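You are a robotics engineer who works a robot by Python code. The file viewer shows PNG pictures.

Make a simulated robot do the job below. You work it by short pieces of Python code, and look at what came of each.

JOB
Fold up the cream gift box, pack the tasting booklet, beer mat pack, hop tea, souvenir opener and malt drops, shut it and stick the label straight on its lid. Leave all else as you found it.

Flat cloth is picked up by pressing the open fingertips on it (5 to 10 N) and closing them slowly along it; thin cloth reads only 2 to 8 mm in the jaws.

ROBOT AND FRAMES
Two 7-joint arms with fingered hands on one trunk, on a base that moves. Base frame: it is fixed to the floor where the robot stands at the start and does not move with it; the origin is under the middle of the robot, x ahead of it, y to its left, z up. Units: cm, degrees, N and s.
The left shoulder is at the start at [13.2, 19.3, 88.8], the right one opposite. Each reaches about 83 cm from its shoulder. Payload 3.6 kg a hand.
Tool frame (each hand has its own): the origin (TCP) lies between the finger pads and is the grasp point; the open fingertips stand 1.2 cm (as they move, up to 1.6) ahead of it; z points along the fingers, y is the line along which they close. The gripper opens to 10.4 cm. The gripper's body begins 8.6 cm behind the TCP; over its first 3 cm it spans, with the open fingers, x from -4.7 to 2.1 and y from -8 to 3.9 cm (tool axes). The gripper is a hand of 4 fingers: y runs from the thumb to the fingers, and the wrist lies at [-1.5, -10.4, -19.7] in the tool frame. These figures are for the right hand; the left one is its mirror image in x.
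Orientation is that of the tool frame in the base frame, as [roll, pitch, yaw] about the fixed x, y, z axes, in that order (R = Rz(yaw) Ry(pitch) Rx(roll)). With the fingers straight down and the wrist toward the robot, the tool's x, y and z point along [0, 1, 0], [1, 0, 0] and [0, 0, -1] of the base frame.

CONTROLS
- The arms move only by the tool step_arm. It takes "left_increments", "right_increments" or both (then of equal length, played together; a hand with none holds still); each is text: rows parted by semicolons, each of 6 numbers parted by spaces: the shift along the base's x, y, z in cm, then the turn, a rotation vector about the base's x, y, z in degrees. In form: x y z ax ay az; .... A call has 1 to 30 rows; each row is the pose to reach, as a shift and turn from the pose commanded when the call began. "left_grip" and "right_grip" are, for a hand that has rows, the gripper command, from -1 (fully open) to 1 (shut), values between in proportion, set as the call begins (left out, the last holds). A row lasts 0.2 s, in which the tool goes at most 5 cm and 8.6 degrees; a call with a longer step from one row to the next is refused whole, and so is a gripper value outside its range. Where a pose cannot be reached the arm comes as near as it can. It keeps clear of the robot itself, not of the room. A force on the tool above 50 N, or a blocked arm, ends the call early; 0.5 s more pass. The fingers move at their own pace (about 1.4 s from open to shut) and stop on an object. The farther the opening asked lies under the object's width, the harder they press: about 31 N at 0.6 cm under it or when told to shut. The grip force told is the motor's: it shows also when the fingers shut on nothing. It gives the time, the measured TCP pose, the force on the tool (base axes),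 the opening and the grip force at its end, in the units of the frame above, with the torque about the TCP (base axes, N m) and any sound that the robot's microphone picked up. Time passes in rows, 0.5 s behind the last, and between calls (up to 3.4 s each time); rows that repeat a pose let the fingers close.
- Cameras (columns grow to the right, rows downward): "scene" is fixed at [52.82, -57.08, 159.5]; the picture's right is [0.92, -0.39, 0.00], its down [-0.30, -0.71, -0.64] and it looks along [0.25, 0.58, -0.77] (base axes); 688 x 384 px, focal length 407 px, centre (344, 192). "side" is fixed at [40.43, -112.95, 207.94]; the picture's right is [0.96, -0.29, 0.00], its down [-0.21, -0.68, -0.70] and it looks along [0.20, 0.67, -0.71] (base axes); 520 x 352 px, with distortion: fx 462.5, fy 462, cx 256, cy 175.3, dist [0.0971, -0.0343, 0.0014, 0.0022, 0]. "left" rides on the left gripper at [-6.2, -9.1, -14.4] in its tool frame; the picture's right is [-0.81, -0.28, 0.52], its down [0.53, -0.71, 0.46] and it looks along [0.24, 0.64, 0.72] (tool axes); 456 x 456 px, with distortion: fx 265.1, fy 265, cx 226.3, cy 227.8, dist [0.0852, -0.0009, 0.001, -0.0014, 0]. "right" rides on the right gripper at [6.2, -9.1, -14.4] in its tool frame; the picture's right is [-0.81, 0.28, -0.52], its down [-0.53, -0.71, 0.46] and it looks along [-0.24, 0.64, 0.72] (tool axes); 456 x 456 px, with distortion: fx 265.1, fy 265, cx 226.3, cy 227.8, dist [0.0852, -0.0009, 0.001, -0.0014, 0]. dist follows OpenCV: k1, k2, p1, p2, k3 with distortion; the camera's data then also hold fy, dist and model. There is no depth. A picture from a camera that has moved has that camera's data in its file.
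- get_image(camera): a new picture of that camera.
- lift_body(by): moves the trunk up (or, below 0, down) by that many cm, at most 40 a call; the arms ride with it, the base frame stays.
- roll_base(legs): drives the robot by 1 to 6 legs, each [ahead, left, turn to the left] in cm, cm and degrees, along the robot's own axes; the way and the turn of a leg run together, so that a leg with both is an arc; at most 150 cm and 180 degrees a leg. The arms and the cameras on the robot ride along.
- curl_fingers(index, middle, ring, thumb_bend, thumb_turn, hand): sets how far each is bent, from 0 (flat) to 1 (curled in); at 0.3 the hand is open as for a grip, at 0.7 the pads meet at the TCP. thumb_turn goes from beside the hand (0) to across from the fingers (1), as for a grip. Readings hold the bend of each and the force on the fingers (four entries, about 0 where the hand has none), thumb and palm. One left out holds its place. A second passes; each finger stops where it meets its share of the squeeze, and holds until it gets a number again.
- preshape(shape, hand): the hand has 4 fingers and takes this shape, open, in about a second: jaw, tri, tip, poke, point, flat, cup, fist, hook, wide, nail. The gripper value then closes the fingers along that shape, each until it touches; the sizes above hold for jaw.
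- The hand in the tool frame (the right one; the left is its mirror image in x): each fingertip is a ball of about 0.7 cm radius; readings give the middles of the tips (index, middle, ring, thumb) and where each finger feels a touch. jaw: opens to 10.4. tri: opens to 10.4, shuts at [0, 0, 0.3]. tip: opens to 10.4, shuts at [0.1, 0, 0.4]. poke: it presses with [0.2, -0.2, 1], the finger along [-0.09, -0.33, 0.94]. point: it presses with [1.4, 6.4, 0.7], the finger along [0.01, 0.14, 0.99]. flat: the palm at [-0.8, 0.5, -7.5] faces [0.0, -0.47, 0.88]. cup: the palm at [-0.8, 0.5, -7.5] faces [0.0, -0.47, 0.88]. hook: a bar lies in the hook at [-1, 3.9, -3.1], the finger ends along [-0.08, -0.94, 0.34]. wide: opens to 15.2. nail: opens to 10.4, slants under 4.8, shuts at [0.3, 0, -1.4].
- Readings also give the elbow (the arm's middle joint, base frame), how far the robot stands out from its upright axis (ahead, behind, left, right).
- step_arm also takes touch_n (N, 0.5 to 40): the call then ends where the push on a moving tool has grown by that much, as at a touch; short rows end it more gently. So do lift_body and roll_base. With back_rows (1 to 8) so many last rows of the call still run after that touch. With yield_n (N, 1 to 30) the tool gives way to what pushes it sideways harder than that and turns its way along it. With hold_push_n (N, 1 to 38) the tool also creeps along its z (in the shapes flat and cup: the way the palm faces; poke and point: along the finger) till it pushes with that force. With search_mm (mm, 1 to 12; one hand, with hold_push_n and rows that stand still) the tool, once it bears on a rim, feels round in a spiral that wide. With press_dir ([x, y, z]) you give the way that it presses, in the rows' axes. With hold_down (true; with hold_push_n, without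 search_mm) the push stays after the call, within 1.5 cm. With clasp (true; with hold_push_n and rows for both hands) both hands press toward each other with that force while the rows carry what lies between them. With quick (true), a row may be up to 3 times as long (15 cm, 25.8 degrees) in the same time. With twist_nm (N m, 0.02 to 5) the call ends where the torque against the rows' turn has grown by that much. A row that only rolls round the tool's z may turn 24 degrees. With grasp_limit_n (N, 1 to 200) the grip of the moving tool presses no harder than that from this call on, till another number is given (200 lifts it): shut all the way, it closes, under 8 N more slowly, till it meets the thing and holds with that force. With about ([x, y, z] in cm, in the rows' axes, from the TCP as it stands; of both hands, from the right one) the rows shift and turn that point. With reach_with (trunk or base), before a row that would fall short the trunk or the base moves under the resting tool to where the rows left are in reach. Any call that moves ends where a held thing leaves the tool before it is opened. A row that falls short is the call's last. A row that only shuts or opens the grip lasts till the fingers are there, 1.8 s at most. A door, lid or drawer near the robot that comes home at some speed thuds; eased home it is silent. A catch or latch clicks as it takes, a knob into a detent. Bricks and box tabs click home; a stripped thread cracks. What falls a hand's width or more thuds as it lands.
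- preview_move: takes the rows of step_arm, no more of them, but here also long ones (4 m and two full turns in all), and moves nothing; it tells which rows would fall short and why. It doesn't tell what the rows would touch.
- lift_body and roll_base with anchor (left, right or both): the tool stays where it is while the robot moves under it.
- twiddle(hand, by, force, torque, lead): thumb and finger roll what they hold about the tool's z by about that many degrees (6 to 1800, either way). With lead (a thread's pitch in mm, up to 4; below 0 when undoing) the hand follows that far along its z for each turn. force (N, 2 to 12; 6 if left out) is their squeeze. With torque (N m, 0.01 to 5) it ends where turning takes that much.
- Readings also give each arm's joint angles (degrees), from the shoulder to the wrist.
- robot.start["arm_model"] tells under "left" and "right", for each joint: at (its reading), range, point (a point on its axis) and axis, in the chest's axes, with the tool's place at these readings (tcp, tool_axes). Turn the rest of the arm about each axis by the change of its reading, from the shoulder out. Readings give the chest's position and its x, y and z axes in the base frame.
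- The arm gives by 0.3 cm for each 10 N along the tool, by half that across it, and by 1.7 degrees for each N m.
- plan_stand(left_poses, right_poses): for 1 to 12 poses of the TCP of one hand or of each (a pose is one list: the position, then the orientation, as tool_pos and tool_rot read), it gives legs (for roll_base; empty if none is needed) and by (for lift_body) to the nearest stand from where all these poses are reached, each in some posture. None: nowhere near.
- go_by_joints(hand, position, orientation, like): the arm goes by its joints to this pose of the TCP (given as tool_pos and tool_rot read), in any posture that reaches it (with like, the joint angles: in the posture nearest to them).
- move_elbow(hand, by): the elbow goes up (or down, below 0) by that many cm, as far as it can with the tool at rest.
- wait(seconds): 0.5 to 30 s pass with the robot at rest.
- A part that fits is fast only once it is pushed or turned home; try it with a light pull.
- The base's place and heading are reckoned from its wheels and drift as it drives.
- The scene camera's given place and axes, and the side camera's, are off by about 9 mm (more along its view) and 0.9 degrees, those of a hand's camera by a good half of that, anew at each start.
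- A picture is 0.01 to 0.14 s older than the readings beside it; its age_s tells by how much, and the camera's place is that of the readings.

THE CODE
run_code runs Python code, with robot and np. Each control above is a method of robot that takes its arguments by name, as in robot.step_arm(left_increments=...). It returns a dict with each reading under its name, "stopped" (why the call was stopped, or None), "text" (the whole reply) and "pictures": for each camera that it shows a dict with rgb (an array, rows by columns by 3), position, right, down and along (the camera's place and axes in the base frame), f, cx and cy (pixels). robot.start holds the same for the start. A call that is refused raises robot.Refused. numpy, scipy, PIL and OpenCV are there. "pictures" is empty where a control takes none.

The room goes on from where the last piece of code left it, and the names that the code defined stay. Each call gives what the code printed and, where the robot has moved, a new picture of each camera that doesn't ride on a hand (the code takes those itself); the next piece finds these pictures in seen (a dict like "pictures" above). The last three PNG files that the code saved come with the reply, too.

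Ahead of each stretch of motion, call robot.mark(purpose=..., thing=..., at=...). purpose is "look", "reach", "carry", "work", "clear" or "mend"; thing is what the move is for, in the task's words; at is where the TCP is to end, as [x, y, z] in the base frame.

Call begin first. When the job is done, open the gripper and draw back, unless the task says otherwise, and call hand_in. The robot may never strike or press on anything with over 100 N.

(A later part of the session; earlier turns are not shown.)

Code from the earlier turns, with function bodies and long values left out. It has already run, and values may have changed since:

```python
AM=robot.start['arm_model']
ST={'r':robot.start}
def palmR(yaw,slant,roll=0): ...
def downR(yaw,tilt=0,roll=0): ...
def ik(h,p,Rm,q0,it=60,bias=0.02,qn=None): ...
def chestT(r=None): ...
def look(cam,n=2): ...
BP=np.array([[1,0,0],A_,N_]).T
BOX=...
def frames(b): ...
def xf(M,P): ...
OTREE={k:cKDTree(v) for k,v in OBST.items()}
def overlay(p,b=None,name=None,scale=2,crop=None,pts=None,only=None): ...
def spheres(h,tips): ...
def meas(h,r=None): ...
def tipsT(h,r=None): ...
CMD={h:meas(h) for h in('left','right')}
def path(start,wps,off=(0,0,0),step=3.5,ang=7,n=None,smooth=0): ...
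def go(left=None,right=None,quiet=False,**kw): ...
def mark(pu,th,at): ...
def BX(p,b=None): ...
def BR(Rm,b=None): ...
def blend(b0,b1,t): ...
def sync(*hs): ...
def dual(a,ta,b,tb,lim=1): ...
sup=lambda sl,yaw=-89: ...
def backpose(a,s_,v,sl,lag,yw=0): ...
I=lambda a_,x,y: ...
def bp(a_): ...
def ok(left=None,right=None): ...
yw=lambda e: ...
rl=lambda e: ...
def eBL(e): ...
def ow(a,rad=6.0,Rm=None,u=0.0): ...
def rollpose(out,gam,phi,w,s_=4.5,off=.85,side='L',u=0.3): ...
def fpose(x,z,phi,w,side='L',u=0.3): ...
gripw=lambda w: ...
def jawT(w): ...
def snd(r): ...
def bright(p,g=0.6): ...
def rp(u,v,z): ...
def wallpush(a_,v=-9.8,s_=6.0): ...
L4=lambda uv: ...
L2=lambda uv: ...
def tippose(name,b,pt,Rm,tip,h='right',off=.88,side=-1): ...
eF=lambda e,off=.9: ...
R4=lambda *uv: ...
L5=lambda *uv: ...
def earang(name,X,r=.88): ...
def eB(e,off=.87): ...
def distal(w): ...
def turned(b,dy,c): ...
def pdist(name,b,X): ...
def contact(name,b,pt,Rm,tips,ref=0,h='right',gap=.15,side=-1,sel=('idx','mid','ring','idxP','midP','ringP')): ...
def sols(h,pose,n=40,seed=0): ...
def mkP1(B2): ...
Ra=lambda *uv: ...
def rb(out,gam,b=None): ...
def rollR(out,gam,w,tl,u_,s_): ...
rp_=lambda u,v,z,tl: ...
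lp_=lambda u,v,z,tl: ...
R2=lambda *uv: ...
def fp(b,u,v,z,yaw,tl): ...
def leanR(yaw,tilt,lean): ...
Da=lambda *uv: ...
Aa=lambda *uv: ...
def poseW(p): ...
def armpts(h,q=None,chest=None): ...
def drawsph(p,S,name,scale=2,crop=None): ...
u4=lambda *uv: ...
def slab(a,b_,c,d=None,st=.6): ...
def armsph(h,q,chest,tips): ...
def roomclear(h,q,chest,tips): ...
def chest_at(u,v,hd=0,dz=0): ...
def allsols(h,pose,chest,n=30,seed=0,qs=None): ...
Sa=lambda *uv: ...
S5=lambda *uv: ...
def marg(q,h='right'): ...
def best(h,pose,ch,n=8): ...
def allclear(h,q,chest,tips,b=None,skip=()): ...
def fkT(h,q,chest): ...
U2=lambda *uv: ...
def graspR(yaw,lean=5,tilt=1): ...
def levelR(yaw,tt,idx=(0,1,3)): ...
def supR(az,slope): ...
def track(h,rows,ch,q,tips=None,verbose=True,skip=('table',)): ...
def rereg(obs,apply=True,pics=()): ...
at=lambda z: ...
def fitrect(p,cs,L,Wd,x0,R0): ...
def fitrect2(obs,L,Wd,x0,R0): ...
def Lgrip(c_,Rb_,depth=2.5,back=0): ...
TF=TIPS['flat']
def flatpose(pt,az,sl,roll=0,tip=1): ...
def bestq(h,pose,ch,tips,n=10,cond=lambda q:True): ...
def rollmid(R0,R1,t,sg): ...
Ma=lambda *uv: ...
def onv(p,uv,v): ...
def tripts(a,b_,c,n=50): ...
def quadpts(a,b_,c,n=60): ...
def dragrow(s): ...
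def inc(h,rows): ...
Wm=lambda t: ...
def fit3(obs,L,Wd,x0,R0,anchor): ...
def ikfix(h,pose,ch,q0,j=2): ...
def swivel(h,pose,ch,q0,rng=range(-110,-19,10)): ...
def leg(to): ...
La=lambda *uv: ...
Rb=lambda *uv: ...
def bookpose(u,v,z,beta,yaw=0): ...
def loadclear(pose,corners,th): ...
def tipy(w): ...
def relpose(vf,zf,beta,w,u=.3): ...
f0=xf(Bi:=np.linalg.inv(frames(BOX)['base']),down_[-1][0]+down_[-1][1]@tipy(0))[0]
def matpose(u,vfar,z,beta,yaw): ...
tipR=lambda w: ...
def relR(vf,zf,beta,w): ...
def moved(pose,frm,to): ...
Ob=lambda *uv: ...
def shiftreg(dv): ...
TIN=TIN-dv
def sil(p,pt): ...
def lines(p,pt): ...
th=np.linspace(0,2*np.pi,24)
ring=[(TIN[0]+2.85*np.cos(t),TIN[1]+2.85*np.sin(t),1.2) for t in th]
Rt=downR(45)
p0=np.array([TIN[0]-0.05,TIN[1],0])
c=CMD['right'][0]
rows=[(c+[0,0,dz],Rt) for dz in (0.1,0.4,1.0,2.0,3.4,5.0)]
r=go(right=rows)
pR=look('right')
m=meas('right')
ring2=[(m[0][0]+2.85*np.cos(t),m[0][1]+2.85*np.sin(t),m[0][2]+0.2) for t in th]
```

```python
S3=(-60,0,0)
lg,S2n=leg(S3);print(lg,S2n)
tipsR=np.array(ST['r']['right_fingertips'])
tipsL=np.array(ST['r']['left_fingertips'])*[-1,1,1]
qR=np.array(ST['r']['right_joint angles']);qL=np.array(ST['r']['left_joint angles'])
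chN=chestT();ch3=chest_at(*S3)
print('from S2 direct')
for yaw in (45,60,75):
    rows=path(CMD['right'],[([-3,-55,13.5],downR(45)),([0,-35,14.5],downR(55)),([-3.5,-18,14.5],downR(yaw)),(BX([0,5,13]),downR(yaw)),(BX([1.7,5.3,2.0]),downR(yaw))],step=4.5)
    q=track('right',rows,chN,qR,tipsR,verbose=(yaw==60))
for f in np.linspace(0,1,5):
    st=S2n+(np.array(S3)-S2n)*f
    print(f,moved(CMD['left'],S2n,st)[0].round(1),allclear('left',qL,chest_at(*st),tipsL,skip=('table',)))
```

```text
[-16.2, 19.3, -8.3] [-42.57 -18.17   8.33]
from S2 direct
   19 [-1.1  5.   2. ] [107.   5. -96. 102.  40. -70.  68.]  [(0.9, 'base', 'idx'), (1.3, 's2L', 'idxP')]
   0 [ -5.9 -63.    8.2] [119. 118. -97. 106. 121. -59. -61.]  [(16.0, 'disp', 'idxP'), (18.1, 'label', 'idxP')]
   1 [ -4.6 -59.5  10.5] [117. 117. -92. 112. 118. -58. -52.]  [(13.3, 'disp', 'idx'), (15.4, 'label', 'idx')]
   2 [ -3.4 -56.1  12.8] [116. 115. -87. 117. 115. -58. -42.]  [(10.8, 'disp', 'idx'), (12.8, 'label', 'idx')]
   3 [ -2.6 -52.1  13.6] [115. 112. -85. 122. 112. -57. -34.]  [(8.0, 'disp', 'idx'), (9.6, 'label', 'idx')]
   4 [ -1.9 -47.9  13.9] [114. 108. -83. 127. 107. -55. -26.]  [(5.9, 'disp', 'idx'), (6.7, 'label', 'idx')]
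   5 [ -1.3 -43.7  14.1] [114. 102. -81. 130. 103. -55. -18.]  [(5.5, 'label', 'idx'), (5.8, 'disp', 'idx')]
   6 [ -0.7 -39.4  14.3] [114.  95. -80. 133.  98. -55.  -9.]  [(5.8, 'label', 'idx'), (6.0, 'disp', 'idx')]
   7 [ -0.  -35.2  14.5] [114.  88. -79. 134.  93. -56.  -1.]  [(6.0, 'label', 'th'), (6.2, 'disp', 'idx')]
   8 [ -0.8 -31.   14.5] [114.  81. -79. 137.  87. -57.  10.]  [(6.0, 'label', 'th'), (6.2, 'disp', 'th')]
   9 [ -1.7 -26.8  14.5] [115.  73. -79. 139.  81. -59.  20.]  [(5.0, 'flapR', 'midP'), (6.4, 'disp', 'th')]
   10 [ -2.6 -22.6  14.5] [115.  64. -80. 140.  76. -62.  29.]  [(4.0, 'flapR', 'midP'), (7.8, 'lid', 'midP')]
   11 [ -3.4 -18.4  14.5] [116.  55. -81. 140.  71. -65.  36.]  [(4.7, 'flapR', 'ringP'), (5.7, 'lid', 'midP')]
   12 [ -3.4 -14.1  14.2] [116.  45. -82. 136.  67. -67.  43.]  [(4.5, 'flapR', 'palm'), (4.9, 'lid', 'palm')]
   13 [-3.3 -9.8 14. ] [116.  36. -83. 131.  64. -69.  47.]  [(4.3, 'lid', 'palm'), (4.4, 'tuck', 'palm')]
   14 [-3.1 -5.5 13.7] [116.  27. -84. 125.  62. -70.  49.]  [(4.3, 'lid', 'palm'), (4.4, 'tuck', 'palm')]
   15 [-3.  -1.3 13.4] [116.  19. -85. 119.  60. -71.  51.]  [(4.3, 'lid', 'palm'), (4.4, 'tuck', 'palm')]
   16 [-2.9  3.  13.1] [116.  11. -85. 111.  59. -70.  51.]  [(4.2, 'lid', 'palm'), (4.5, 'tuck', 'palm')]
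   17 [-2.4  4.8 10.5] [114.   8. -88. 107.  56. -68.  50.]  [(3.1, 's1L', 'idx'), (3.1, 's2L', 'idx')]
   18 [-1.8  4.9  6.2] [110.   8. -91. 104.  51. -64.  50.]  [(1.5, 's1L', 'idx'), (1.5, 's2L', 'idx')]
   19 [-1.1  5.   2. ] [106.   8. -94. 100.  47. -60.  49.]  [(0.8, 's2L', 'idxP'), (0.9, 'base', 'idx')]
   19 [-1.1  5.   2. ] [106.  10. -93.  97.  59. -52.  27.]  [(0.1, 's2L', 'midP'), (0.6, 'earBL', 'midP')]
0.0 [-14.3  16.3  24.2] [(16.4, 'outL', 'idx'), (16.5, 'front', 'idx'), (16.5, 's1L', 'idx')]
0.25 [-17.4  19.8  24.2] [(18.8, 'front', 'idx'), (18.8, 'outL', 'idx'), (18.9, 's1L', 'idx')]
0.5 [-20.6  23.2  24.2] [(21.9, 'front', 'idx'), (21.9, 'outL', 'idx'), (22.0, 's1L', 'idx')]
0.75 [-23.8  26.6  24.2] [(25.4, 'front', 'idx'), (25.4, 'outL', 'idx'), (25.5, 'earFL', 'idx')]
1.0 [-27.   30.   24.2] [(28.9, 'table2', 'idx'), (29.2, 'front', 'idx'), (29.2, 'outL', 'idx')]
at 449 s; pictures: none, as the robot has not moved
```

```python
print(AM['right']['range'])
tipsO=tipsR.copy();tipsO[:2,1]+=.6;tipsO[3,1]-=.6
for yaw in (35,45,55):
  for (a,b_) in ((0.8,4.9),(1.2,5.2),(0.3,5.2)):
    pose=(BX([a,b_,2.0]),BR(downR(yaw)))
    q,e=ik('right',chN[1].T@(pose[0]-chN[0]),chN[1].T@pose[1],[106,8,-94,100,47,-60,49])
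    print(yaw,a,b_,q.round(0),allclear('right',q,chN,tipsO,skip=('table','base')), xf(Bi,pose[0]+pose[1]@tipsO[3])[0].round(1))
rows=path(CMD['right'],[([-3,-55,13.5],downR(45)),([0,-35,14.5],downR(50)),([-3.5,-18,14.5],downR(50)),(BX([-0.3,3.5,13]),BR(downR(45))),(BX([0.6,5.1,9.5]),BR(downR(45))),(BX([0.6,5.1,3.6]),BR(downR(45)))],step=4.3,smooth=1)
print(len(rows),ok(right=rows))
q=track('right',rows,chN,qR,tipsR)
dual([CMD['left']],tipsL,rows,tipsR,lim=5)
```

```text
[[-66.0, 170.0], [-23.0, 147.0], [-147.0, 147.0], [2.0, 144.0], [-164.0, 164.0], [-115.0, 115.0], [-172.0, 172.0]]
35 0.8 4.9 [102.   3. -93. 103.  35. -82.  78.] [(1.5, 'back', 'midP'), (2.0, 's2L', 'idxP'), (2.2, 'lid', 'midP')] [-2.4  2.7  1.6]
35 1.2 5.2 [102.   2. -93. 102.  35. -81.  77.] [(1.1, 'back', 'midP'), (1.7, 's2L', 'idxP'), (1.8, 'lid', 'midP')] [-2.   3.   1.6]
35 0.3 5.2 [102.   2. -93. 103.  35. -82.  78.] [(1.7, 's2L', 'idxP'), (2.0, 'back', 'midP'), (2.1, 's1L', 'idxP')] [-2.9  3.   1.6]
45 0.8 4.9 [103.   5. -94. 104.  38. -74.  69.] [(1.6, 's2L', 'idxP'), (2.0, 'back', 'midP'), (2.0, 'earBL', 'idxP')] [-1.9  2.2  1.6]
45 1.2 5.2 [104.   5. -93. 103.  38. -73.  68.] [(1.3, 's2L', 'idxP'), (1.6, 'back', 'midP'), (1.7, 'earBL', 'idxP')] [-1.5  2.5  1.6]
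45 0.3 5.2 [103.   5. -94. 104.  37. -74.  69.] [(1.3, 's2L', 'idxP'), (1.7, 'earBL', 'idxP'), (1.8, 's1L', 'idxP')] [-2.4  2.5  1.6]
55 0.8 4.9 [105.   8. -94. 103.  42. -66.  58.] [(1.2, 's2L', 'idxP'), (1.7, 'earBL', 'idxP'), (1.7, 's1L', 'idxP')] [-1.4  1.8  1.6]
55 1.2 5.2 [105.   7. -94. 102.  43. -65.  58.] [(0.9, 's2L', 'idxP'), (1.4, 'earBL', 'idxP'), (1.5, 's1L', 'idxP')] [-1.   2.1  1.6]
55 0.3 5.2 [105.   7. -94. 104.  42. -66.  59.] [(0.9, 's2L', 'idxP'), (1.4, 'earBL', 'idxP'), (1.5, 's1L', 'idxP')] [-1.9  2.1  1.6]
20 True
   0 [ -5.9 -63.1   8.1] [119. 118. -98. 105. 121. -59. -61.]  [(16.1, 'disp', 'idxP'), (18.2, 'label', 'idxP')]
   1 [ -4.7 -59.8  10.3] [117. 117. -93. 112. 118. -58. -52.]  [(13.5, 'disp', 'idx'), (15.6, 'label', 'idx')]
   2 [ -3.6 -56.3  12.3] [116. 115. -88. 117. 115. -58. -43.]  [(10.8, 'disp', 'idx'), (12.8, 'label', 'idx')]
   3 [ -2.7 -52.6  13.4] [115. 112. -85. 122. 111. -57. -34.]  [(8.2, 'disp', 'idx'), (9.9, 'label', 'idx')]
   4 [ -2.  -48.6  13.8] [114. 109. -83. 127. 107. -55. -25.]  [(6.1, 'disp', 'idx'), (7.1, 'label', 'idx')]
   5 [ -1.4 -44.5  14. ] [114. 104. -81. 131. 102. -54. -16.]  [(5.6, 'label', 'idx'), (5.7, 'disp', 'idx')]
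   6 [ -0.8 -40.4  14.2] [113.  98. -80. 134.  96. -54.  -5.]  [(5.7, 'label', 'idx'), (5.9, 'disp', 'idx')]
   7 [ -0.4 -36.3  14.4] [113.  91. -79. 136.  90. -55.   5.]  [(5.9, 'label', 'idx'), (6.1, 'disp', 'idx')]
   8 [ -0.7 -32.2  14.5] [114.  83. -78. 139.  83. -58.  16.]  [(6.0, 'label', 'th'), (6.2, 'disp', 'th')]
   9 [ -1.4 -28.1  14.5] [114.  76. -79. 141.  77. -61.  27.]  [(6.1, 'flapR', 'midP'), (6.2, 'disp', 'th')]
   10 [ -2.2 -24.1  14.5] [115.  67. -79. 143.  71. -65.  38.]  [(3.7, 'flapR', 'midP'), (7.5, 'disp', 'th')]
   11 [ -3.  -20.   14.5] [115.  57. -80. 143.  66. -69.  47.]  [(3.8, 'flapR', 'midP'), (6.1, 'lid', 'midP')]
   12 [ -3.4 -15.9  14.3] [116.  47. -81. 140.  62. -73.  55.]  [(4.3, 'flapR', 'midP'), (4.4, 'lid', 'midP')]
   13 [ -3.4 -11.8  14.1] [116.  37. -82. 136.  59. -77.  61.]  [(4.3, 'lid', 'midP'), (4.4, 'flapR', 'palm')]
   14 [-3.3 -7.6 13.8] [116.  28. -83. 131.  56. -79.  65.]  [(4.3, 'lid', 'midP'), (4.6, 'tuck', 'palm')]
   15 [-3.3 -3.5 13.5] [116.  20. -84. 124.  54. -81.  68.]  [(4.2, 'lid', 'midP'), (4.6, 'tuck', 'palm')]
   16 [-3.1  0.4 12.9] [116.  12. -85. 117.  53. -82.  69.]  [(4.0, 'lid', 'midP'), (4.7, 'tuck', 'palm')]
   17 [-2.7  3.3 11. ] [114.   7. -88. 111.  50. -80.  70.]  [(3.5, 'lid', 'midP'), (4.9, 's1L', 'idx')]
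   18 [-2.4  4.6  7.7] [111.   5. -91. 107.  46. -77.  70.]  [(2.6, 's1L', 'idx'), (2.6, 's2L', 'idx')]
   19 [-2.2  4.8  3.6] [107.   5. -94. 105.  41. -74.  71.]  [(1.5, 's2L', 'idxP'), (1.6, 's1L', 'idxP')]
at 449 s; pictures: scene, side
```

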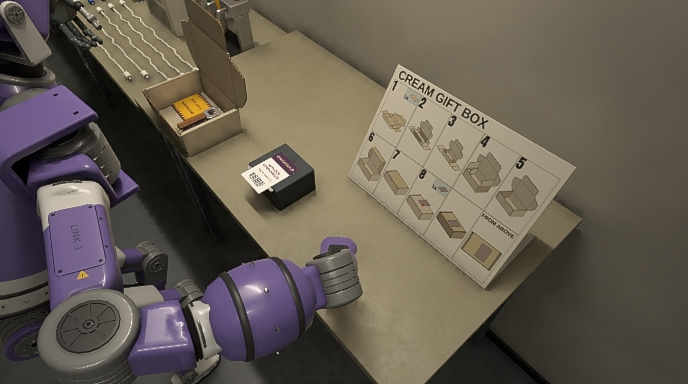

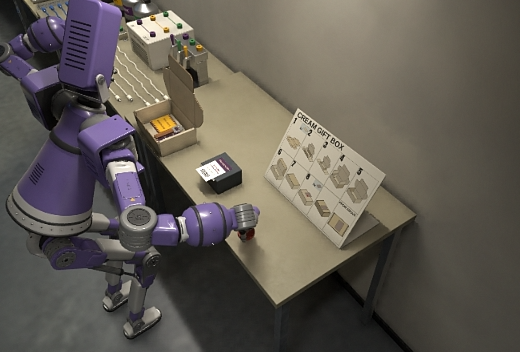

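```python
rows=path(CMD['right'],[([-3,-55,13.0],downR(45)),([0,-35,14.0],downR(55)),([-3.0,-18,14.0],downR(60)),(BX([-0.2,1.5,13]),BR(downR(48))),(BX([0.6,4.8,10]),BR(downR(45))),(BX([0.7,4.9,4.2]),BR(downR(45)))],step=4.0,smooth=1)
q=track('right',rows,chN,qR,tipsR,verbose=False)
if ok(right=rows):
    r=go(right=rows)
    pR=look('right'); pL=look('left'); m=meas('right')
    ring2=[(m[0][0]+2.85*np.cos(t),m[0][1]+2.85*np.sin(t),.85) for t in th]
    overlay(pR,BOX,'a.png',2,None,ring2)
    overlay(pL,BOX,'b.png',2,None,ring2)
```

```text
20 [-2.1  4.6  4.2] [108.   5. -94. 105.  42. -74.  71.]  [(1.7, 's1L', 'idxP'), (1.7, 's2L', 'idxP')]
   right err [-0.18  0.05  0.22] 0.5
t=453.6 stopped=None
 L T=[-14.29  16.3   24.2 ] F=[-0.06 -0.92  0.2 ] w=4.44 g=0.0 q=[120. 102. -64. 128. -61.  96. -43.]
 R T=[-2.3   4.69  4.42] F=[ 0.56 -0.58 -0.4 ] w=4.87 g=9.7 q=[110.   5. -95. 105.  43. -73.  71.] ff=[3.7, 5.0, 0.1, 0.1, 8.8, 0.0]
 right_touch: [[0.7, 2.54, 0.46], [-0.81, 2.77, 0.36], None, [0.02, -2.6, 0.27]]
 right joints allow a turn about the tool's z of: [90.0, -130.0]
 stops so far: 1
at 454 s; pictures: scene, side, a.png, b.png
```

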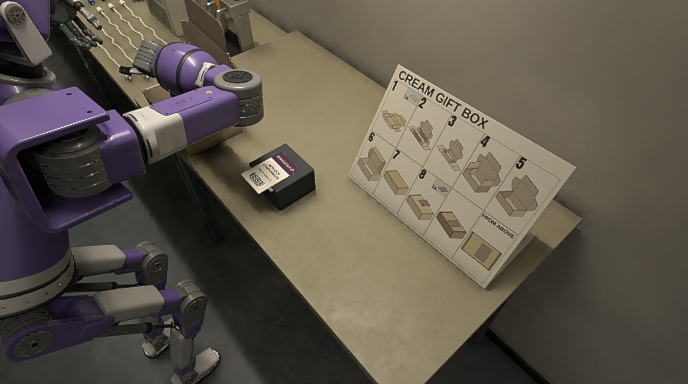

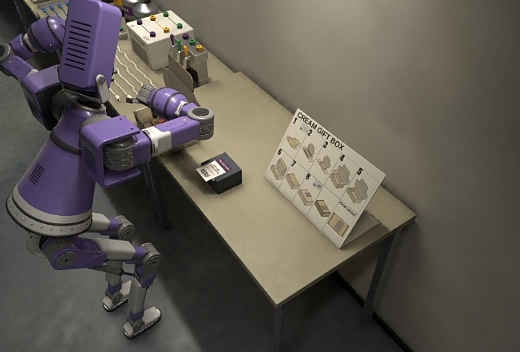

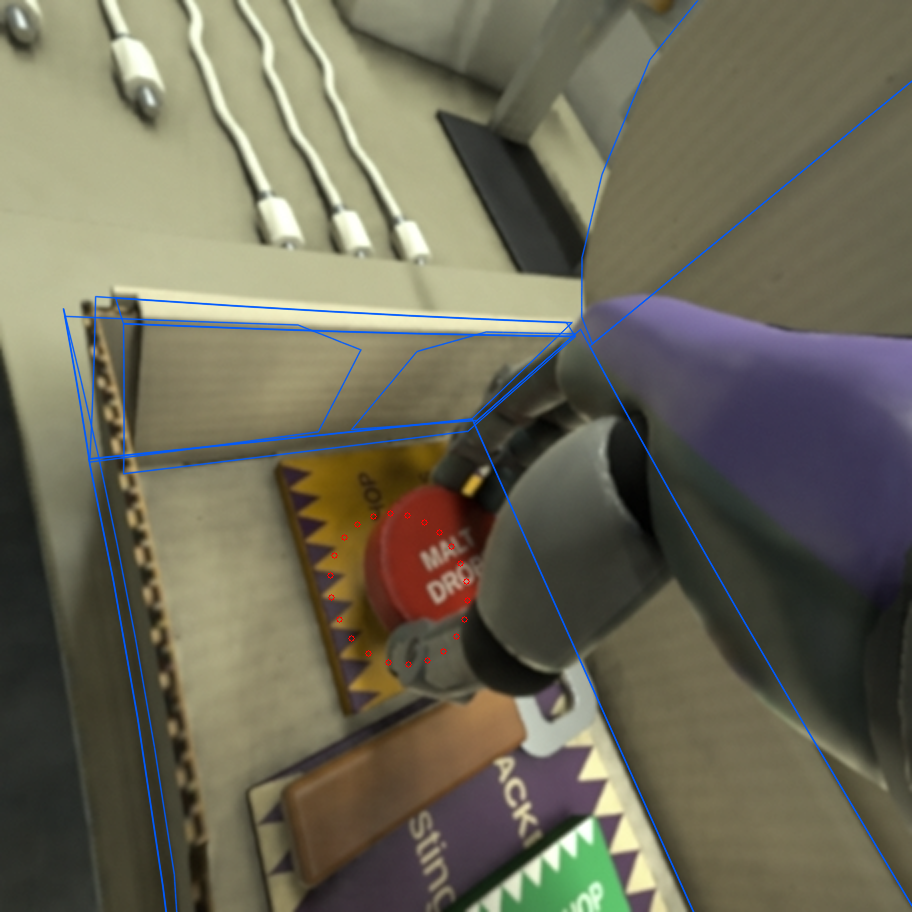

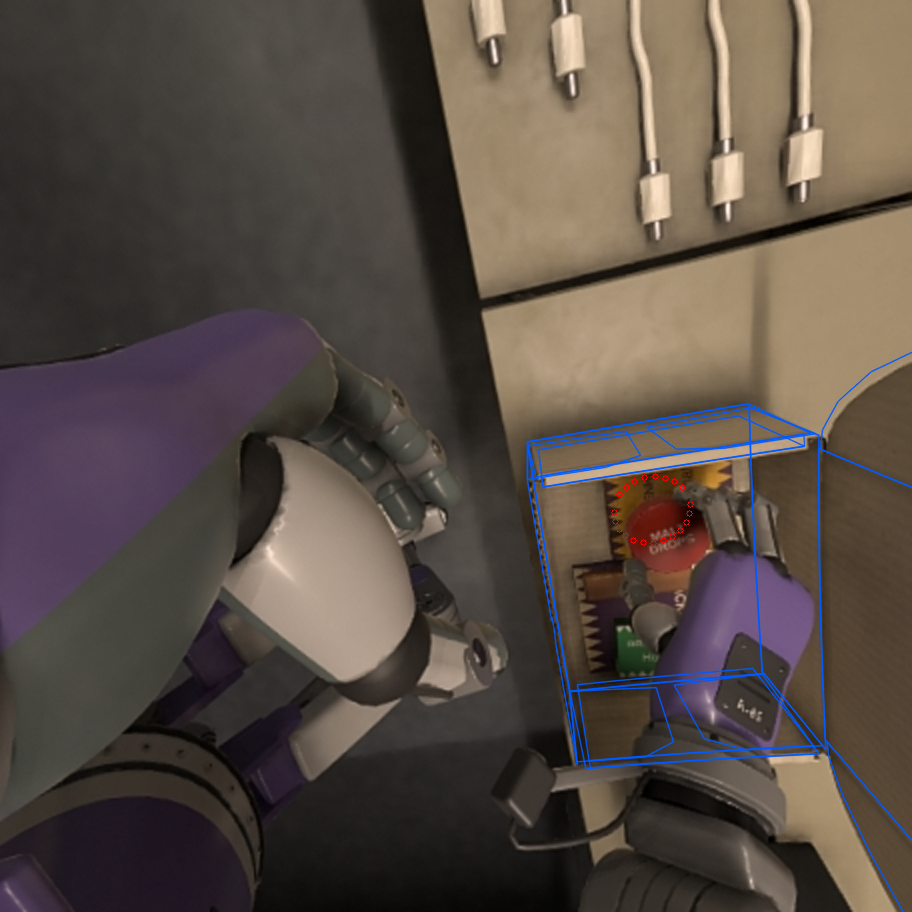

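```python
c=CMD['right']
rows=path(c,[(BX([0.9,5.0,1.5]),None)],step=.4)
r=go(right=rows,touch_n=2.5)
print(tipsT('right'))
pR=look('right'); m=meas('right')
overlay(pR,BOX,'a.png',2,None,None)
```

```text
right err [-0.25 -0.12  0.93] 0.3
t=455.4 stopped=stopped in row 7 (right hand): the force on the tool changed by as much as was asked; the commanded pose now lies on the row's line, as far along as the tool got
 L T=[-14.31  16.29  24.19] F=[ 0.75 -0.64  0.  ] w=4.44 g=0.0 q=[120. 102. -64. 128. -61.  96. -43.] ff=[0.1, 0.0, 0.0, 0.0, 0.1, 0.0]
 R T=[-2.17  4.6   2.43] F=[ 0.39 -0.43 -0.1 ] w=4.87 g=10.1 q=[108.   5. -96. 104.  41. -72.  71.] ff=[3.7, 5.2, 0.0, 0.0, 8.7, 0.0]
 right_touch: [[0.66, 2.61, 0.44], [-0.84, 2.73, 0.37], None, [-0.02, -2.84, 0.32]]
 right joints allow a turn about the tool's z of: [80.0, -130.0]
 stops so far: 1
 stopped in row 7 (right hand): the force on the tool changed by as much as was asked; the commanded pose now lies on the row's line, as far along as the tool got
[[-0.61  7.3   2.11]
 [ 0.8   6.14  2.03]
 [-0.71  2.54  9.04]
 [-4.53  2.39  2.1 ]]
at 455 s; pictures: scene, side, a.png
```

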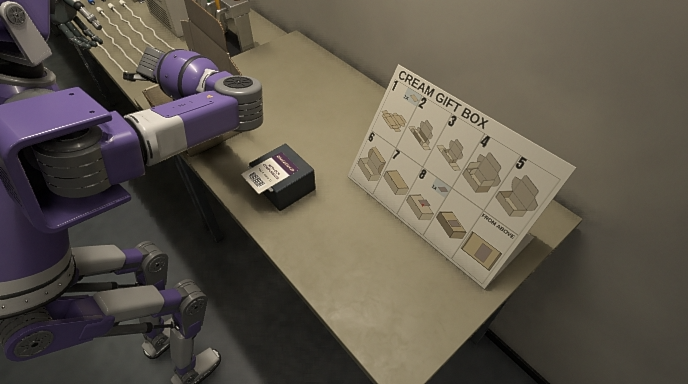

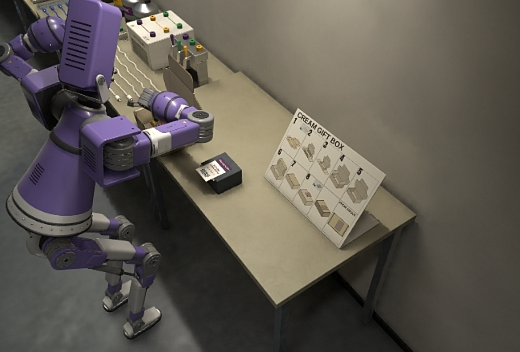

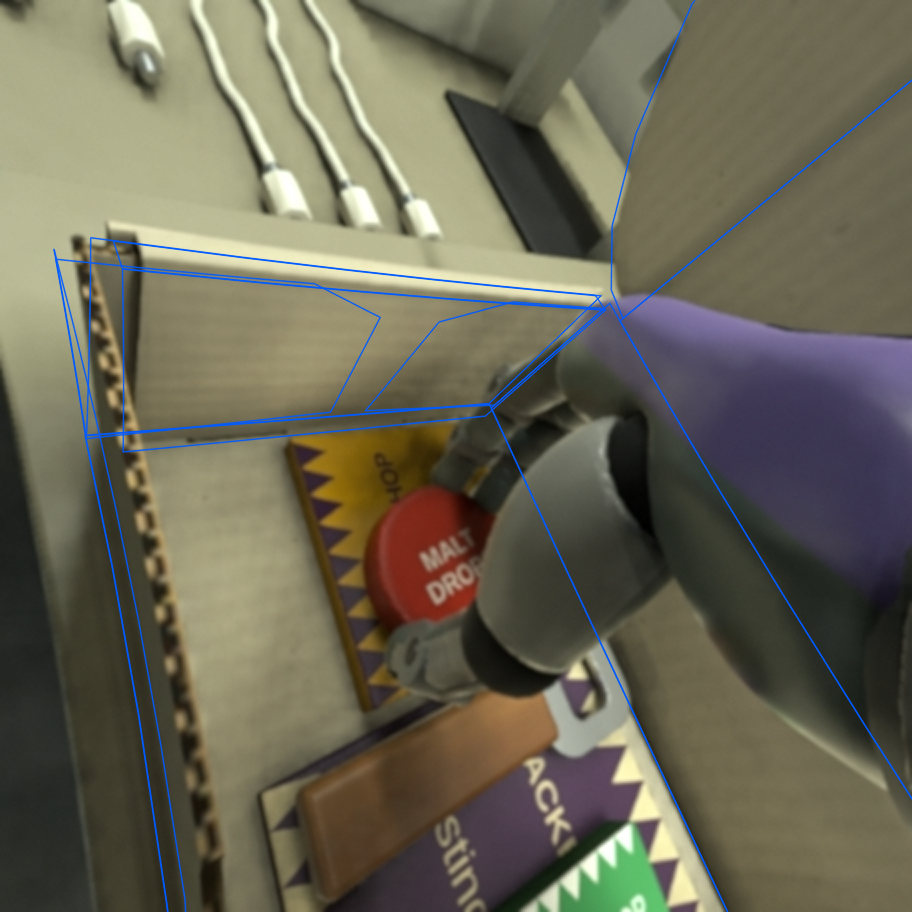

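```python
mark('clear','malt drops',BX([-0.5,4,12]))
c=CMD['right']
r=go(right=[(c[0]+[0,0,-.15],c[1])],right_grip=gripw(6.7))
rows=path(CMD['right'],[(BX([0.7,4.8,6]),None),(BX([-0.6,3.8,12.5]),None)],step=2.2,smooth=1)
r=go(right=rows)
pR=look('right'); pL=look('left')
overlay(pR,BOX,'a.png',2,None,None);overlay(pL,BOX,'b.png',2,None,None)
```

```text
right err [0.04 0.07 0.21] 0.0
t=456.1 stopped=None
 L T=[-14.29  16.3   24.18] F=[0.24 0.45 1.  ] w=4.44 g=0.1 q=[120. 102. -64. 128. -61.  96. -43.]
 R T=[-2.13  4.68  2.49] F=[0.36 0.52 0.8 ] w=5.22 g=0.1 q=[108.   5. -96. 104.  41. -72.  71.] ff=[0.2, 0.1, 0.0, 0.0, 0.2, 0.0]
 right joints allow a turn about the tool's z of: [80.0, -130.0]
 stops so far: 1
   right err [-0.11 -0.04  0.33] 0.1
t=457.6 stopped=None
 L T=[-14.29  16.3   24.18] F=[-0.3  0.4 -0.3] w=4.44 g=0.1 q=[120. 102. -64. 128. -61.  96. -43.] ff=[0.0, 0.0, 0.0, 0.0, 0.0, 0.1]
 R T=[-3.55  3.52 12.83] F=[-0.62 -0.34  0.3 ] w=6.47 g=0.2 q=[117.   6. -86. 112.  53. -82.  70.] ff=[0.1, 0.0, 0.1, 0.0, 0.0, 0.0]
 right joints allow a turn about the tool's z of: [80.0, -150.0]
 stops so far: 1
at 458 s; pictures: scene, side, a.png, b.png
```

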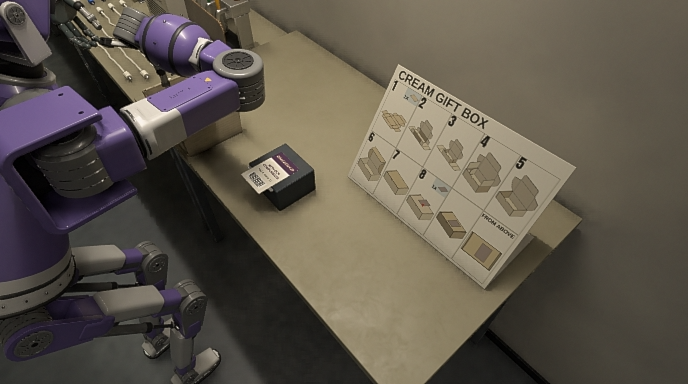

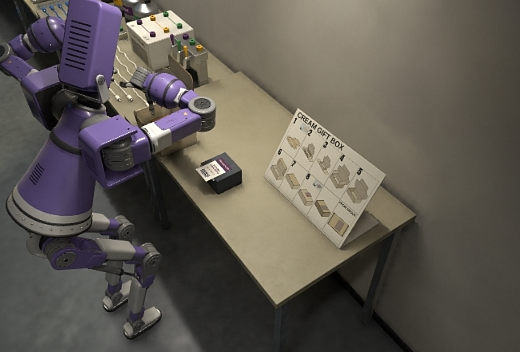

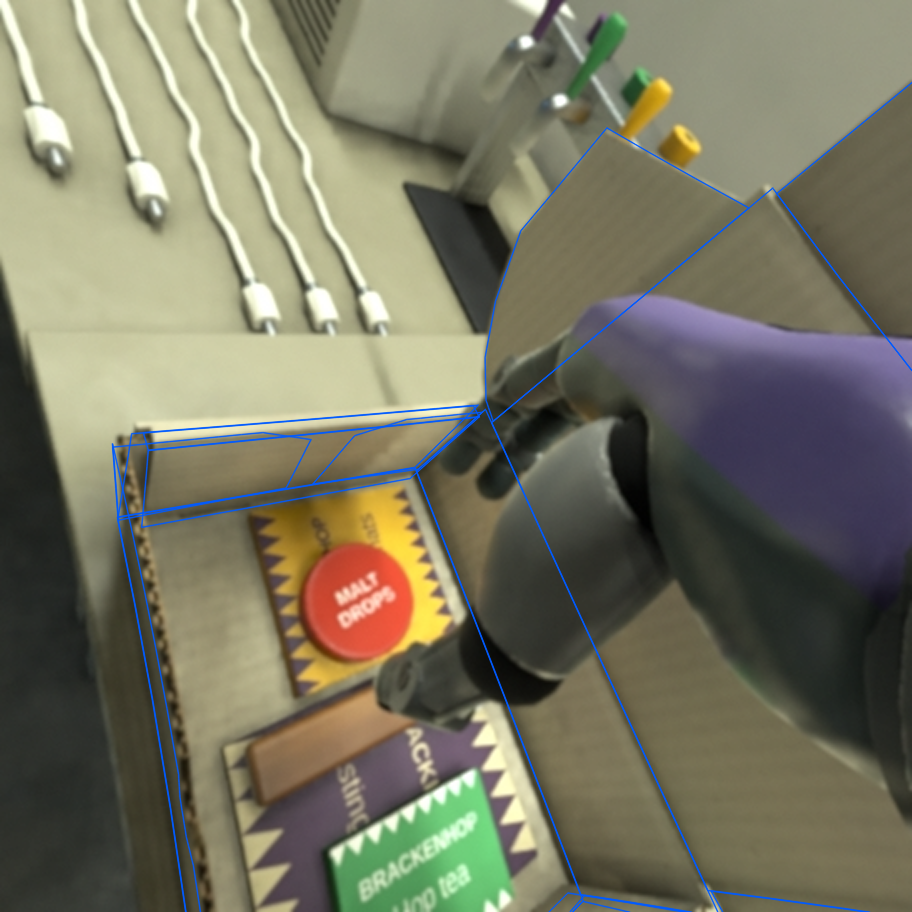

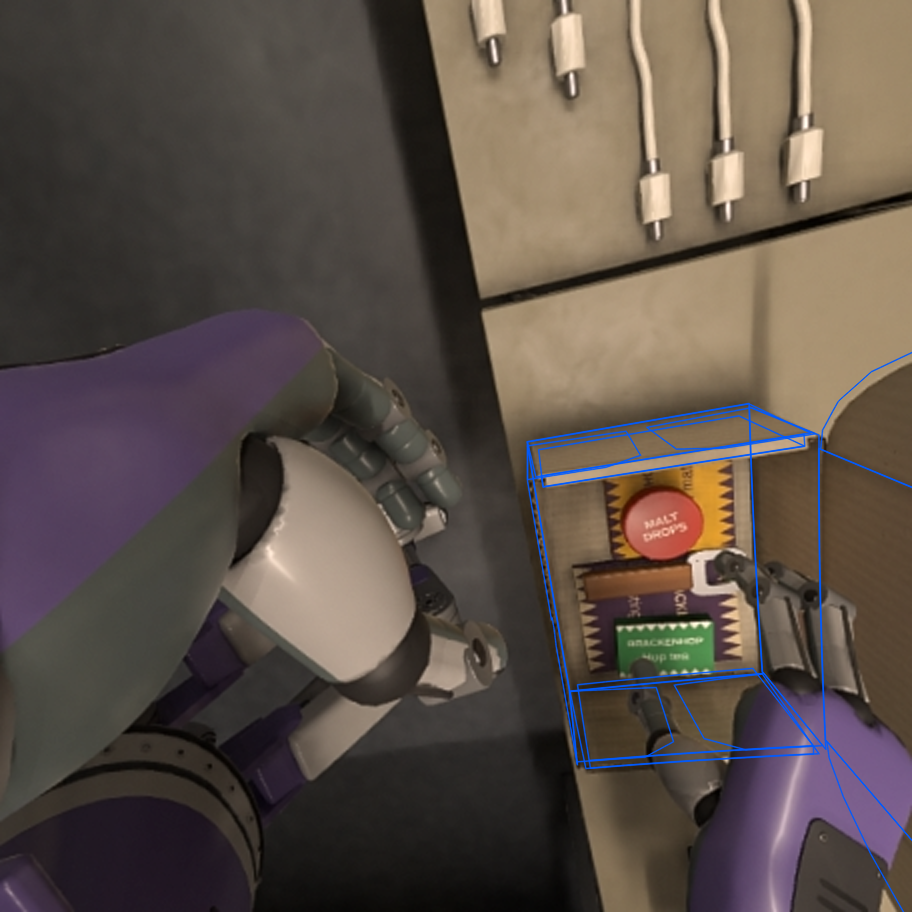

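```python
print(BP)
N,Q=spheres('right',TF)
for n_,q_ in zip(N,Q):
    if n_[:3] in('idx','mid','rin','th','thP'): print(n_,(q_[:3]@BP).round(2),q_[3])
print(OTREE.keys())
```

```text
[[ 1.    0.    0.  ]
 [ 0.    0.76 -0.64]
 [ 0.    0.64  0.76]]
idxP [ 1.1  -2.89 -7.77] 0.95
idxP [ 1.11 -2.24 -7.8 ] 0.95
idxP [ 1.11 -1.6  -7.82] 0.95
idxP [ 1.12 -0.96 -7.85] 0.95
idxP [ 1.12 -0.32 -7.88] 0.95
idxP [ 1.13  0.32 -7.91] 0.95
idxP [ 1.14  0.97 -7.94] 0.95
idxP [ 1.14  1.61 -7.96] 0.95
idx [ 1.14  1.61 -7.96] 0.9
idx [ 1.15  2.07 -7.98] 0.8777777777777777
idx [ 1.15  2.54 -8.  ] 0.8555555555555556
idx [ 1.15  3.   -8.02] 0.8333333333333334
idx [ 1.16  3.46 -8.04] 0.8111111111111111
idx [ 1.16  3.93 -8.06] 0.7888888888888889
idx [ 1.17  4.39 -8.08] 0.7666666666666666
idx [ 1.17  4.85 -8.1 ] 0.7444444444444444
idx [ 1.18  5.32 -8.12] 0.7222222222222222
idx [ 1.18  5.78 -8.14] 0.7
midP [-1.1  -2.38 -7.94] 0.95
midP [-1.09 -1.73 -7.97] 0.95
midP [-1.09 -1.09 -8.  ] 0.95
midP [-1.08 -0.45 -8.03] 0.95
midP [-1.08  0.19 -8.06] 0.95
midP [-1.07  0.83 -8.09] 0.95
midP [-1.07  1.48 -8.12] 0.95
midP [-1.06  2.12 -8.15] 0.95
mid [-1.06  2.12 -8.15] 0.9
mid [-1.06  2.58 -8.17] 0.88
mid [-1.05  3.04 -8.2 ] 0.8600000000000001
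mid [-1.05  3.5  -8.22] 0.8400000000000001
mid [-1.04  3.96 -8.24] 0.8200000000000001
mid [-1.04  4.42 -8.26] 0.8
mid [-1.04  4.88 -8.28] 0.78
mid [-1.03  5.34 -8.3 ] 0.76
mid [-1.03  5.8  -8.33] 0.7399999999999999
mid [-1.02  6.26 -8.35] 0.72
mid [-1.02  6.72 -8.37] 0.7
ringP [-3.3  -2.89 -7.77] 0.95
ringP [-3.29 -2.24 -7.79] 0.95
ringP [-3.27 -1.6  -7.81] 0.95
ringP [-3.26 -0.96 -7.83] 0.95
ringP [-3.24 -0.32 -7.85] 0.95
ringP [-3.23  0.32 -7.87] 0.95
ringP [-3.22  0.97 -7.89] 0.95
ringP [-3.2   1.61 -7.92] 0.95
ring [-3.2   1.61 -7.92] 0.9
ring [-3.19  2.04 -7.93] 0.88
ring [-3.18  2.47 -7.94] 0.8600000000000001
ring [-3.17  2.89 -7.96] 0.8400000000000001
ring [-3.17  3.32 -7.97] 0.8200000000000001
ring [-3.16  3.75 -7.99] 0.8
ring [-3.15  4.18 -8.  ] 0.78
ring [-3.14  4.61 -8.01] 0.76
ring [-3.13  5.04 -8.03] 0.7399999999999999
ring [-3.12  5.47 -8.04] 0.72
ring [-3.11  5.89 -8.06] 0.7
thP [ 1.2  -8.18 -5.66] 1.5
thP [ 1.45 -7.35 -5.8 ] 1.4666666666666668
thP [ 1.7  -6.53 -5.94] 1.4333333333333333
thP [ 1.95 -5.71 -6.08] 1.4
thP [ 2.19 -4.88 -6.22] 1.3666666666666667
thP [ 2.44 -4.06 -6.36] 1.3333333333333335
thP [ 2.69 -3.24 -6.49] 1.3
th [ 2.69 -3.24 -6.49] 1.1
th [ 2.83 -2.78 -6.57] 1.0650000000000002
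th [ 2.97 -2.33 -6.65] 1.0300000000000002
th [ 3.11 -1.87 -6.72] 0.9950000000000001
th [ 3.24 -1.41 -6.8 ] 0.9600000000000001
th [ 3.38 -0.96 -6.88] 0.925
th [ 3.52 -0.5  -6.95] 0.89
th [ 3.66 -0.05 -7.03] 0.855
th [ 3.79  0.41 -7.11] 0.8200000000000001
th [ 3.93  0.86 -7.18] 0.785
th [ 4.07  1.32 -7.26] 0.75
dict_keys(['disp', 'label', 'tower', 'cooler', 'table', 'table2', 'board'])
at 458 s; pictures: none, as the robot has not moved
```

```python
def mirT(t,h): return np.array(t)*[-1,1,1] if h=='left' else np.array(t)
def flapR_(h,az=28,sl=10,b=None): 
    g=1 if h=='left' else -1
    return BR(palmR(-g*az,sl,-g*90),b)
def flappose(h,phi,b=None,s=11.3,ov=3.0,az=28,sl=10,gap=0.,tips=TF):
    """mid finger bears on the flap's free edge, ov cm from its tip; later the tip bears on the face"""
    b=dict(b or BOX);g=1 if h=='left' else -1;k='flapL' if g>0 else 'flapR';b[k]=phi;F=frames(b)[k]
    Rm=flapR_(h,az,sl,b);a=Rm@np.array([0,.735,.678]);n=Rm@np.array([0,-.678,.735])
    E=xf(F,[15.8+s,g*17.9,0])[0];tip=E+a*ov-n*(0.83+.1+gap)
    loc=xf(np.linalg.inv(F),tip)[0]
    if phi>45 and loc[2]>-(.87+gap):
        tip=xf(F,[15.8+s-ov*np.sin(np.radians(sl)),g*(17.9-ov*np.cos(np.radians(sl))),-(.87+gap)])[0]
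    return tip-Rm@mirT(tips[1],h),Rm
for S in ((-60,0,0),(-56,0,0),(-63,0,0)):
  ch=chest_at(*S);print(S)
  for h,q0 in (('left',qL),('right',np.array(ST['r']['right_joint angles']))):
    for sl in (0,15):
        for phi,lid in ((0,-1),(92,4),(92,54)):
            b=dict(BOX,lid=lid);p=flappose(h,phi,b,sl=sl)
            ss=allsols(h,p,ch,8)
            ss=sorted(ss,key=lambda q:-marg(q,h))
            print('  ',h,sl,phi,lid,p[0].round(1),[q.round(0).astype(int).tolist() for q in ss[:2]])
```

```text
(-60, 0, 0)
   left 0 0 -1 [ 0.  12.6 19.9] [[48, 17, 5, 101, -101, 51, -140], [82, 61, -69, 101, -135, -10, -65]]
   left 0 92 4 [-8.1  7.3 19.9] [[35, 8, 5, 121, -113, 54, -132], [39, 41, -18, 121, -115, 21, -109]]
   left 0 92 54 [-15.3   7.5  12.8] [[101, 66, -119, 125, -80, -42, -130], [24, 51, -25, 125, -111, 1, -119]]
   left 15 0 -1 [ 0.4 12.4 20.9] [[55, 30, -7, 104, -110, 55, -114], [92, 63, -72, 104, -90, 12, -101]]
   left 15 92 4 [-7.8  7.1 20.9] [[43, 23, -4, 126, -124, 61, -103], [102, 68, -88, 126, 9, -17, 163]]
   left 15 92 54 [-14.3   7.2  13.9] [[114, 69, -121, 132, -45, -27, -151], [25, -1, 12, 132, -124, 73, -129]]
   right 0 0 -1 [ -0.6 -13.2  19.9] [[74, 62, -60, 104, -126, -6, -77], [46, 16, 6, 104, -104, 50, -138]]
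   right 0 92 4 [-8.5 -7.6 19.9] [[34, 35, -12, 124, -121, 26, -108], [33, 7, 6, 124, -117, 53, -130]]
   right 0 92 54 [-15.6  -7.4  12.8] [[102, 65, -123, 127, -76, -46, -134], [15, 37, -12, 127, -106, 13, -132]]
   right 15 0 -1 [ -0.2 -13.1  20.9] [[65, 56, -36, 108, -105, 27, -96], [53, 31, -5, 108, -113, 54, -111]]
   right 15 92 4 [-8.1 -7.3 20.9] [[41, 23, -3, 128, -128, 61, -101], [124, 67, -114, 128, -15, -22, -167]]
   right 15 92 54 [-14.7  -7.2  13.9] [[117, 69, -125, 135, -43, -33, -152], [23, -3, 12, 135, -127, 72, -129]]
(-56, 0, 0)
   left 0 0 -1 [ 0.  12.6 19.9] [[69, 65, -57, 110, -127, -7, -76], [42, 13, 10, 110, -104, 56, -138]]
   left 0 92 4 [-8.1  7.3 19.9] [[110, 69, -114, 129, -66, -32, -134], [29, 39, -12, 129, -118, 24, -109]]
   left 0 92 54 [-15.3   7.5  12.8] [[13, 51, -20, 131, -103, -1, -130], [100, 69, -124, 131, -81, -46, -134]]
   left 15 0 -1 [ 0.4 12.4 20.9] [[64, 61, -38, 114, -104, 24, -95], [48, 28, 0, 114, -113, 59, -112]]
   left 15 92 4 [-7.8  7.1 20.9] [[37, 18, 2, 134, -125, 67, -105], [129, 70, -122, 134, -21, -22, -163]]
   left 15 92 54 [-14.3   7.2  13.9] [[114, 73, -126, 139, -47, -31, -154], [20, -10, 18, 139, -124, 81, -135]]
   right 0 0 -1 [ -0.6 -13.2  19.9] [[55, 62, -40, 113, 22, 1, 130], [39, 13, 11, 113, -106, 55, -136]]
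   right 0 92 4 [-8.5 -7.6 19.9] [[114, 69, -119, 132, -62, -37, -138], [27, 1, 11, 132, -117, 59, -133]]
   right 0 92 54 [-15.6  -7.4  12.8] [[101, 68, -127, 133, -78, -50, -138], [15, 57, -27, 133, -77, -10, -156]]
   right 15 0 -1 [ -0.2 -13.1  20.9] [[45, 28, 2, 117, -116, 60, -110], [52, 56, -23, 117, -111, 31, -93]]
   right 15 92 4 [-8.1 -7.3 20.9] [[132, 70, -126, 137, -21, -27, -163], [35, 17, 3, 137, -129, 67, -103]]
   right 15 92 54 [-14.7  -7.2  13.9] [[116, 72, -129, 141, -45, -37, -155], [18, -13, 18, 141, -126, 80, -136]]
(-63, 0, 0)
   left 0 0 -1 [ 0.  12.6 19.9] [[53, 18, 1, 93, -98, 49, -143], [89, 57, -76, 93, -140, -13, -58]]
   left 0 92 4 [-8.1  7.3 19.9] [[40, 12, 2, 115, -112, 50, -132], [49, 46, -28, 115, -115, 15, -104]]
   left 0 92 54 [-15.3   7.5  12.8] [[33, 51, -32, 120, -116, 0, -110], [97, 64, -111, 120, -80, -37, -126]]
   left 15 0 -1 [ 0.4 12.4 20.9] [[61, 31, -12, 97, -107, 51, -117], [131, 56, -122, 97, -111, -10, -63]]
   left 15 92 4 [-7.8  7.1 20.9] [[49, 26, -8, 119, -123, 57, -103], [53, 41, -22, 119, -122, 42, -91]]
   left 15 92 54 [-14.3   7.2  13.9] [[110, 67, -114, 127, -42, -23, -151], [32, 39, -14, 127, -125, 37, -99]]
   right 0 0 -1 [ -0.6 -13.2  19.9] [[83, 59, -69, 97, -132, -9, -68], [51, 18, 2, 97, -101, 47, -140]]
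   right 0 92 4 [-8.5 -7.6 19.9] [[41, 36, -17, 118, -118, 24, -109], [38, 11, 2, 118, -116, 48, -129]]
   right 0 92 54 [-15.6  -7.4  12.8] [[100, 64, -116, 122, -75, -42, -132], [24, 41, -19, 122, -110, 9, -124]]
   right 15 0 -1 [ -0.2 -13.1  20.9] [[84, 59, -59, 100, -96, 17, -99], [58, 32, -10, 100, -111, 51, -113]]
   right 15 92 4 [-8.1 -7.3 20.9] [[47, 26, -7, 122, -127, 57, -100], [103, 65, -89, 122, 9, -18, 165]]
   right 15 92 54 [-14.7  -7.2  13.9] [[114, 67, -119, 129, -41, -29, -152], [28, 3, 8, 129, -127, 67, -125]]
at 458 s; pictures: none, as the robot has not moved
```

```python
S3=(-62,1,-1);lg,S2n=leg(S3);print(lg)
ch3=chest_at(*S3)
qR=np.array(ST['r']['right_joint angles']);qL=np.array(ST['r']['left_joint angles'])
tipsR=np.array(ST['r']['right_fingertips'])
for f in np.linspace(0,1,5):
    st=S2n+(np.array(S3)-S2n)*f
    print(f,moved(CMD['right'],S2n,st)[0].round(1),allclear('right',qR,chest_at(*st),tipsR,skip=('table',)))
def prepose(h,du=-12,dv=4.5,sl=10,b=None):
    g=1 if h=='left' else -1
    p=flappose(h,0,b,sl=sl);return (p[0]+BR(np.eye(3),b)@np.array([du,g*dv,0]),p[1])
QP={}
for h,q0 in(('right',qR),('left',qL)):
    p=prepose(h)
    q,e=ikfix(h,p,ch3,np.array([50,30,-15,120,65,-50,66.]));QP[h]=q
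    print(h,p[0].round(1),q.round(0),e,'elbow',fkT(h,q,ch3)[2][3].round(0))
    for t in np.linspace(0,1,9):
        qq=q0+(q-q0)*t;P_,R_,pt=fkT(h,qq,ch3)
        print('   ',round(t,2),P_.round(0),allclear(h,qq,ch3,tipsR if h=='right' else tipsL))
```

```text
[-18.3, 20.4, -9.3]
0.0 [-3.4  3.6 12.5] [(4.4, 'lid', 'midP'), (5.0, 'tuck', 'palm'), (5.5, 'flapL', 'midP')]
0.25 [-7.4  6.8 12.5] [(6.0, 's1L', 'idx'), (6.0, 's2L', 'idx'), (6.2, 'front', 'th')]
0.5 [-11.5   9.9  12.5] [(5.9, 'outL', 'mid'), (5.9, 's1L', 'mid'), (5.9, 's2L', 'mid')]
0.75 [-15.6  13.1  12.5] [(6.6, 'outL', 'mid'), (6.7, 's1L', 'mid'), (6.8, 'front', 'mid')]
1.0 [-19.8  16.2  12.5] [(9.5, 'front', 'mid'), (9.5, 'outL', 'mid'), (9.6, 'earFL', 'mid')]
right [-12.5 -17.4  20.6] [ 31.  76. -15. 123. 106.  -8.  56.] 0.006672464801510911 elbow [-52. -48.  25.]
    0.0 [-20.  16.  15.] [(9.5, 'front', 'mid'), (9.5, 'outL', 'mid'), (9.6, 'earFL', 'mid')]
    0.12 [-21.  16.  15.] [(9.4, 'front', 'mid'), (9.6, 'earFL', 'mid'), (9.6, 'outL', 'mid')]
    0.25 [-21.  14.  15.] [(8.5, 'front', 'ringP'), (8.7, 'earFL', 'ringP'), (8.7, 'outL', 'ringP')]
    0.38 [-19.  11.  16.] [(7.6, 'front', 'mid'), (7.7, 'outL', 'mid'), (7.8, 'earFL', 'mid')]
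    0.5 [-17.   6.  17.] [(6.8, 'front', 'ringP'), (8.3, 's1L', 'mid'), (8.3, 's2L', 'mid')]
    0.62 [-15.  -0.  17.] [(6.4, 'front', 'ringP'), (7.2, 's1R', 'palm'), (7.2, 's2R', 'palm')]
    0.75 [-14.  -7.  18.] [(6.5, 's1R', 'ringP'), (6.5, 's2R', 'ringP'), (6.6, 'outR', 'ringP')]
    0.88 [-13. -13.  19.] [(8.5, 'outR', 'ringP'), (8.5, 's1R', 'ringP'), (8.8, 'front', 'ringP')]
    1.0 [-12. -17.  21.] [(11.9, 'outR', 'mid'), (11.9, 's1R', 'mid'), (12.2, 'label', 'palm')]
left [-11.6  17.3  20.6] [ 33.  72. -15. 123. 100. -11.  60.] 0.0038451996410556496 elbow [-50.  50.  24.]
    0.0 [-29.  31.  26.] [(29.3, 'table', 'idx'), (29.6, 'table2', 'idx'), (30.2, 'front', 'idx')]
    0.12 [-28.  22.  29.] [(27.0, 'front', 'idx'), (27.1, 'earFL', 'idx'), (27.1, 'outL', 'idx')]
    0.25 [-27.  17.  34.] [(28.9, 'front', 'idx'), (29.1, 'earFL', 'idx'), (29.1, 'outL', 'idx')]
    0.38 [-24.  14.  39.] [(30.3, 'tuck', 'th'), (31.8, 'outL', 'cam'), (31.9, 'front', 'cam')]
    0.5 [-19.  15.  41.] [(26.3, 'tuck', 'th'), (28.8, 'lid', 'th'), (29.0, 'front', 'cam')]
    0.62 [-14.  16.  39.] [(22.1, 'tuck', 'th'), (24.2, 'lid', 'th'), (24.5, 'flapL', 'th')]
    0.75 [-10.  17.  34.] [(17.9, 'tuck', 'ring'), (20.3, 'flapL', 'th'), (20.4, 'lid', 'ring')]
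    0.88 [-10.  18.  27.] [(13.9, 'flapL', 'ring'), (15.4, 'tuck', 'mid'), (15.5, 'lid', 'ring')]
    1.0 [-12.  17.  21.] [(10.8, 'outL', 'ring'), (10.8, 's1L', 'ring'), (11.1, 's2L', 'ring')]
at 458 s; pictures: none, as the robot has not moved
```

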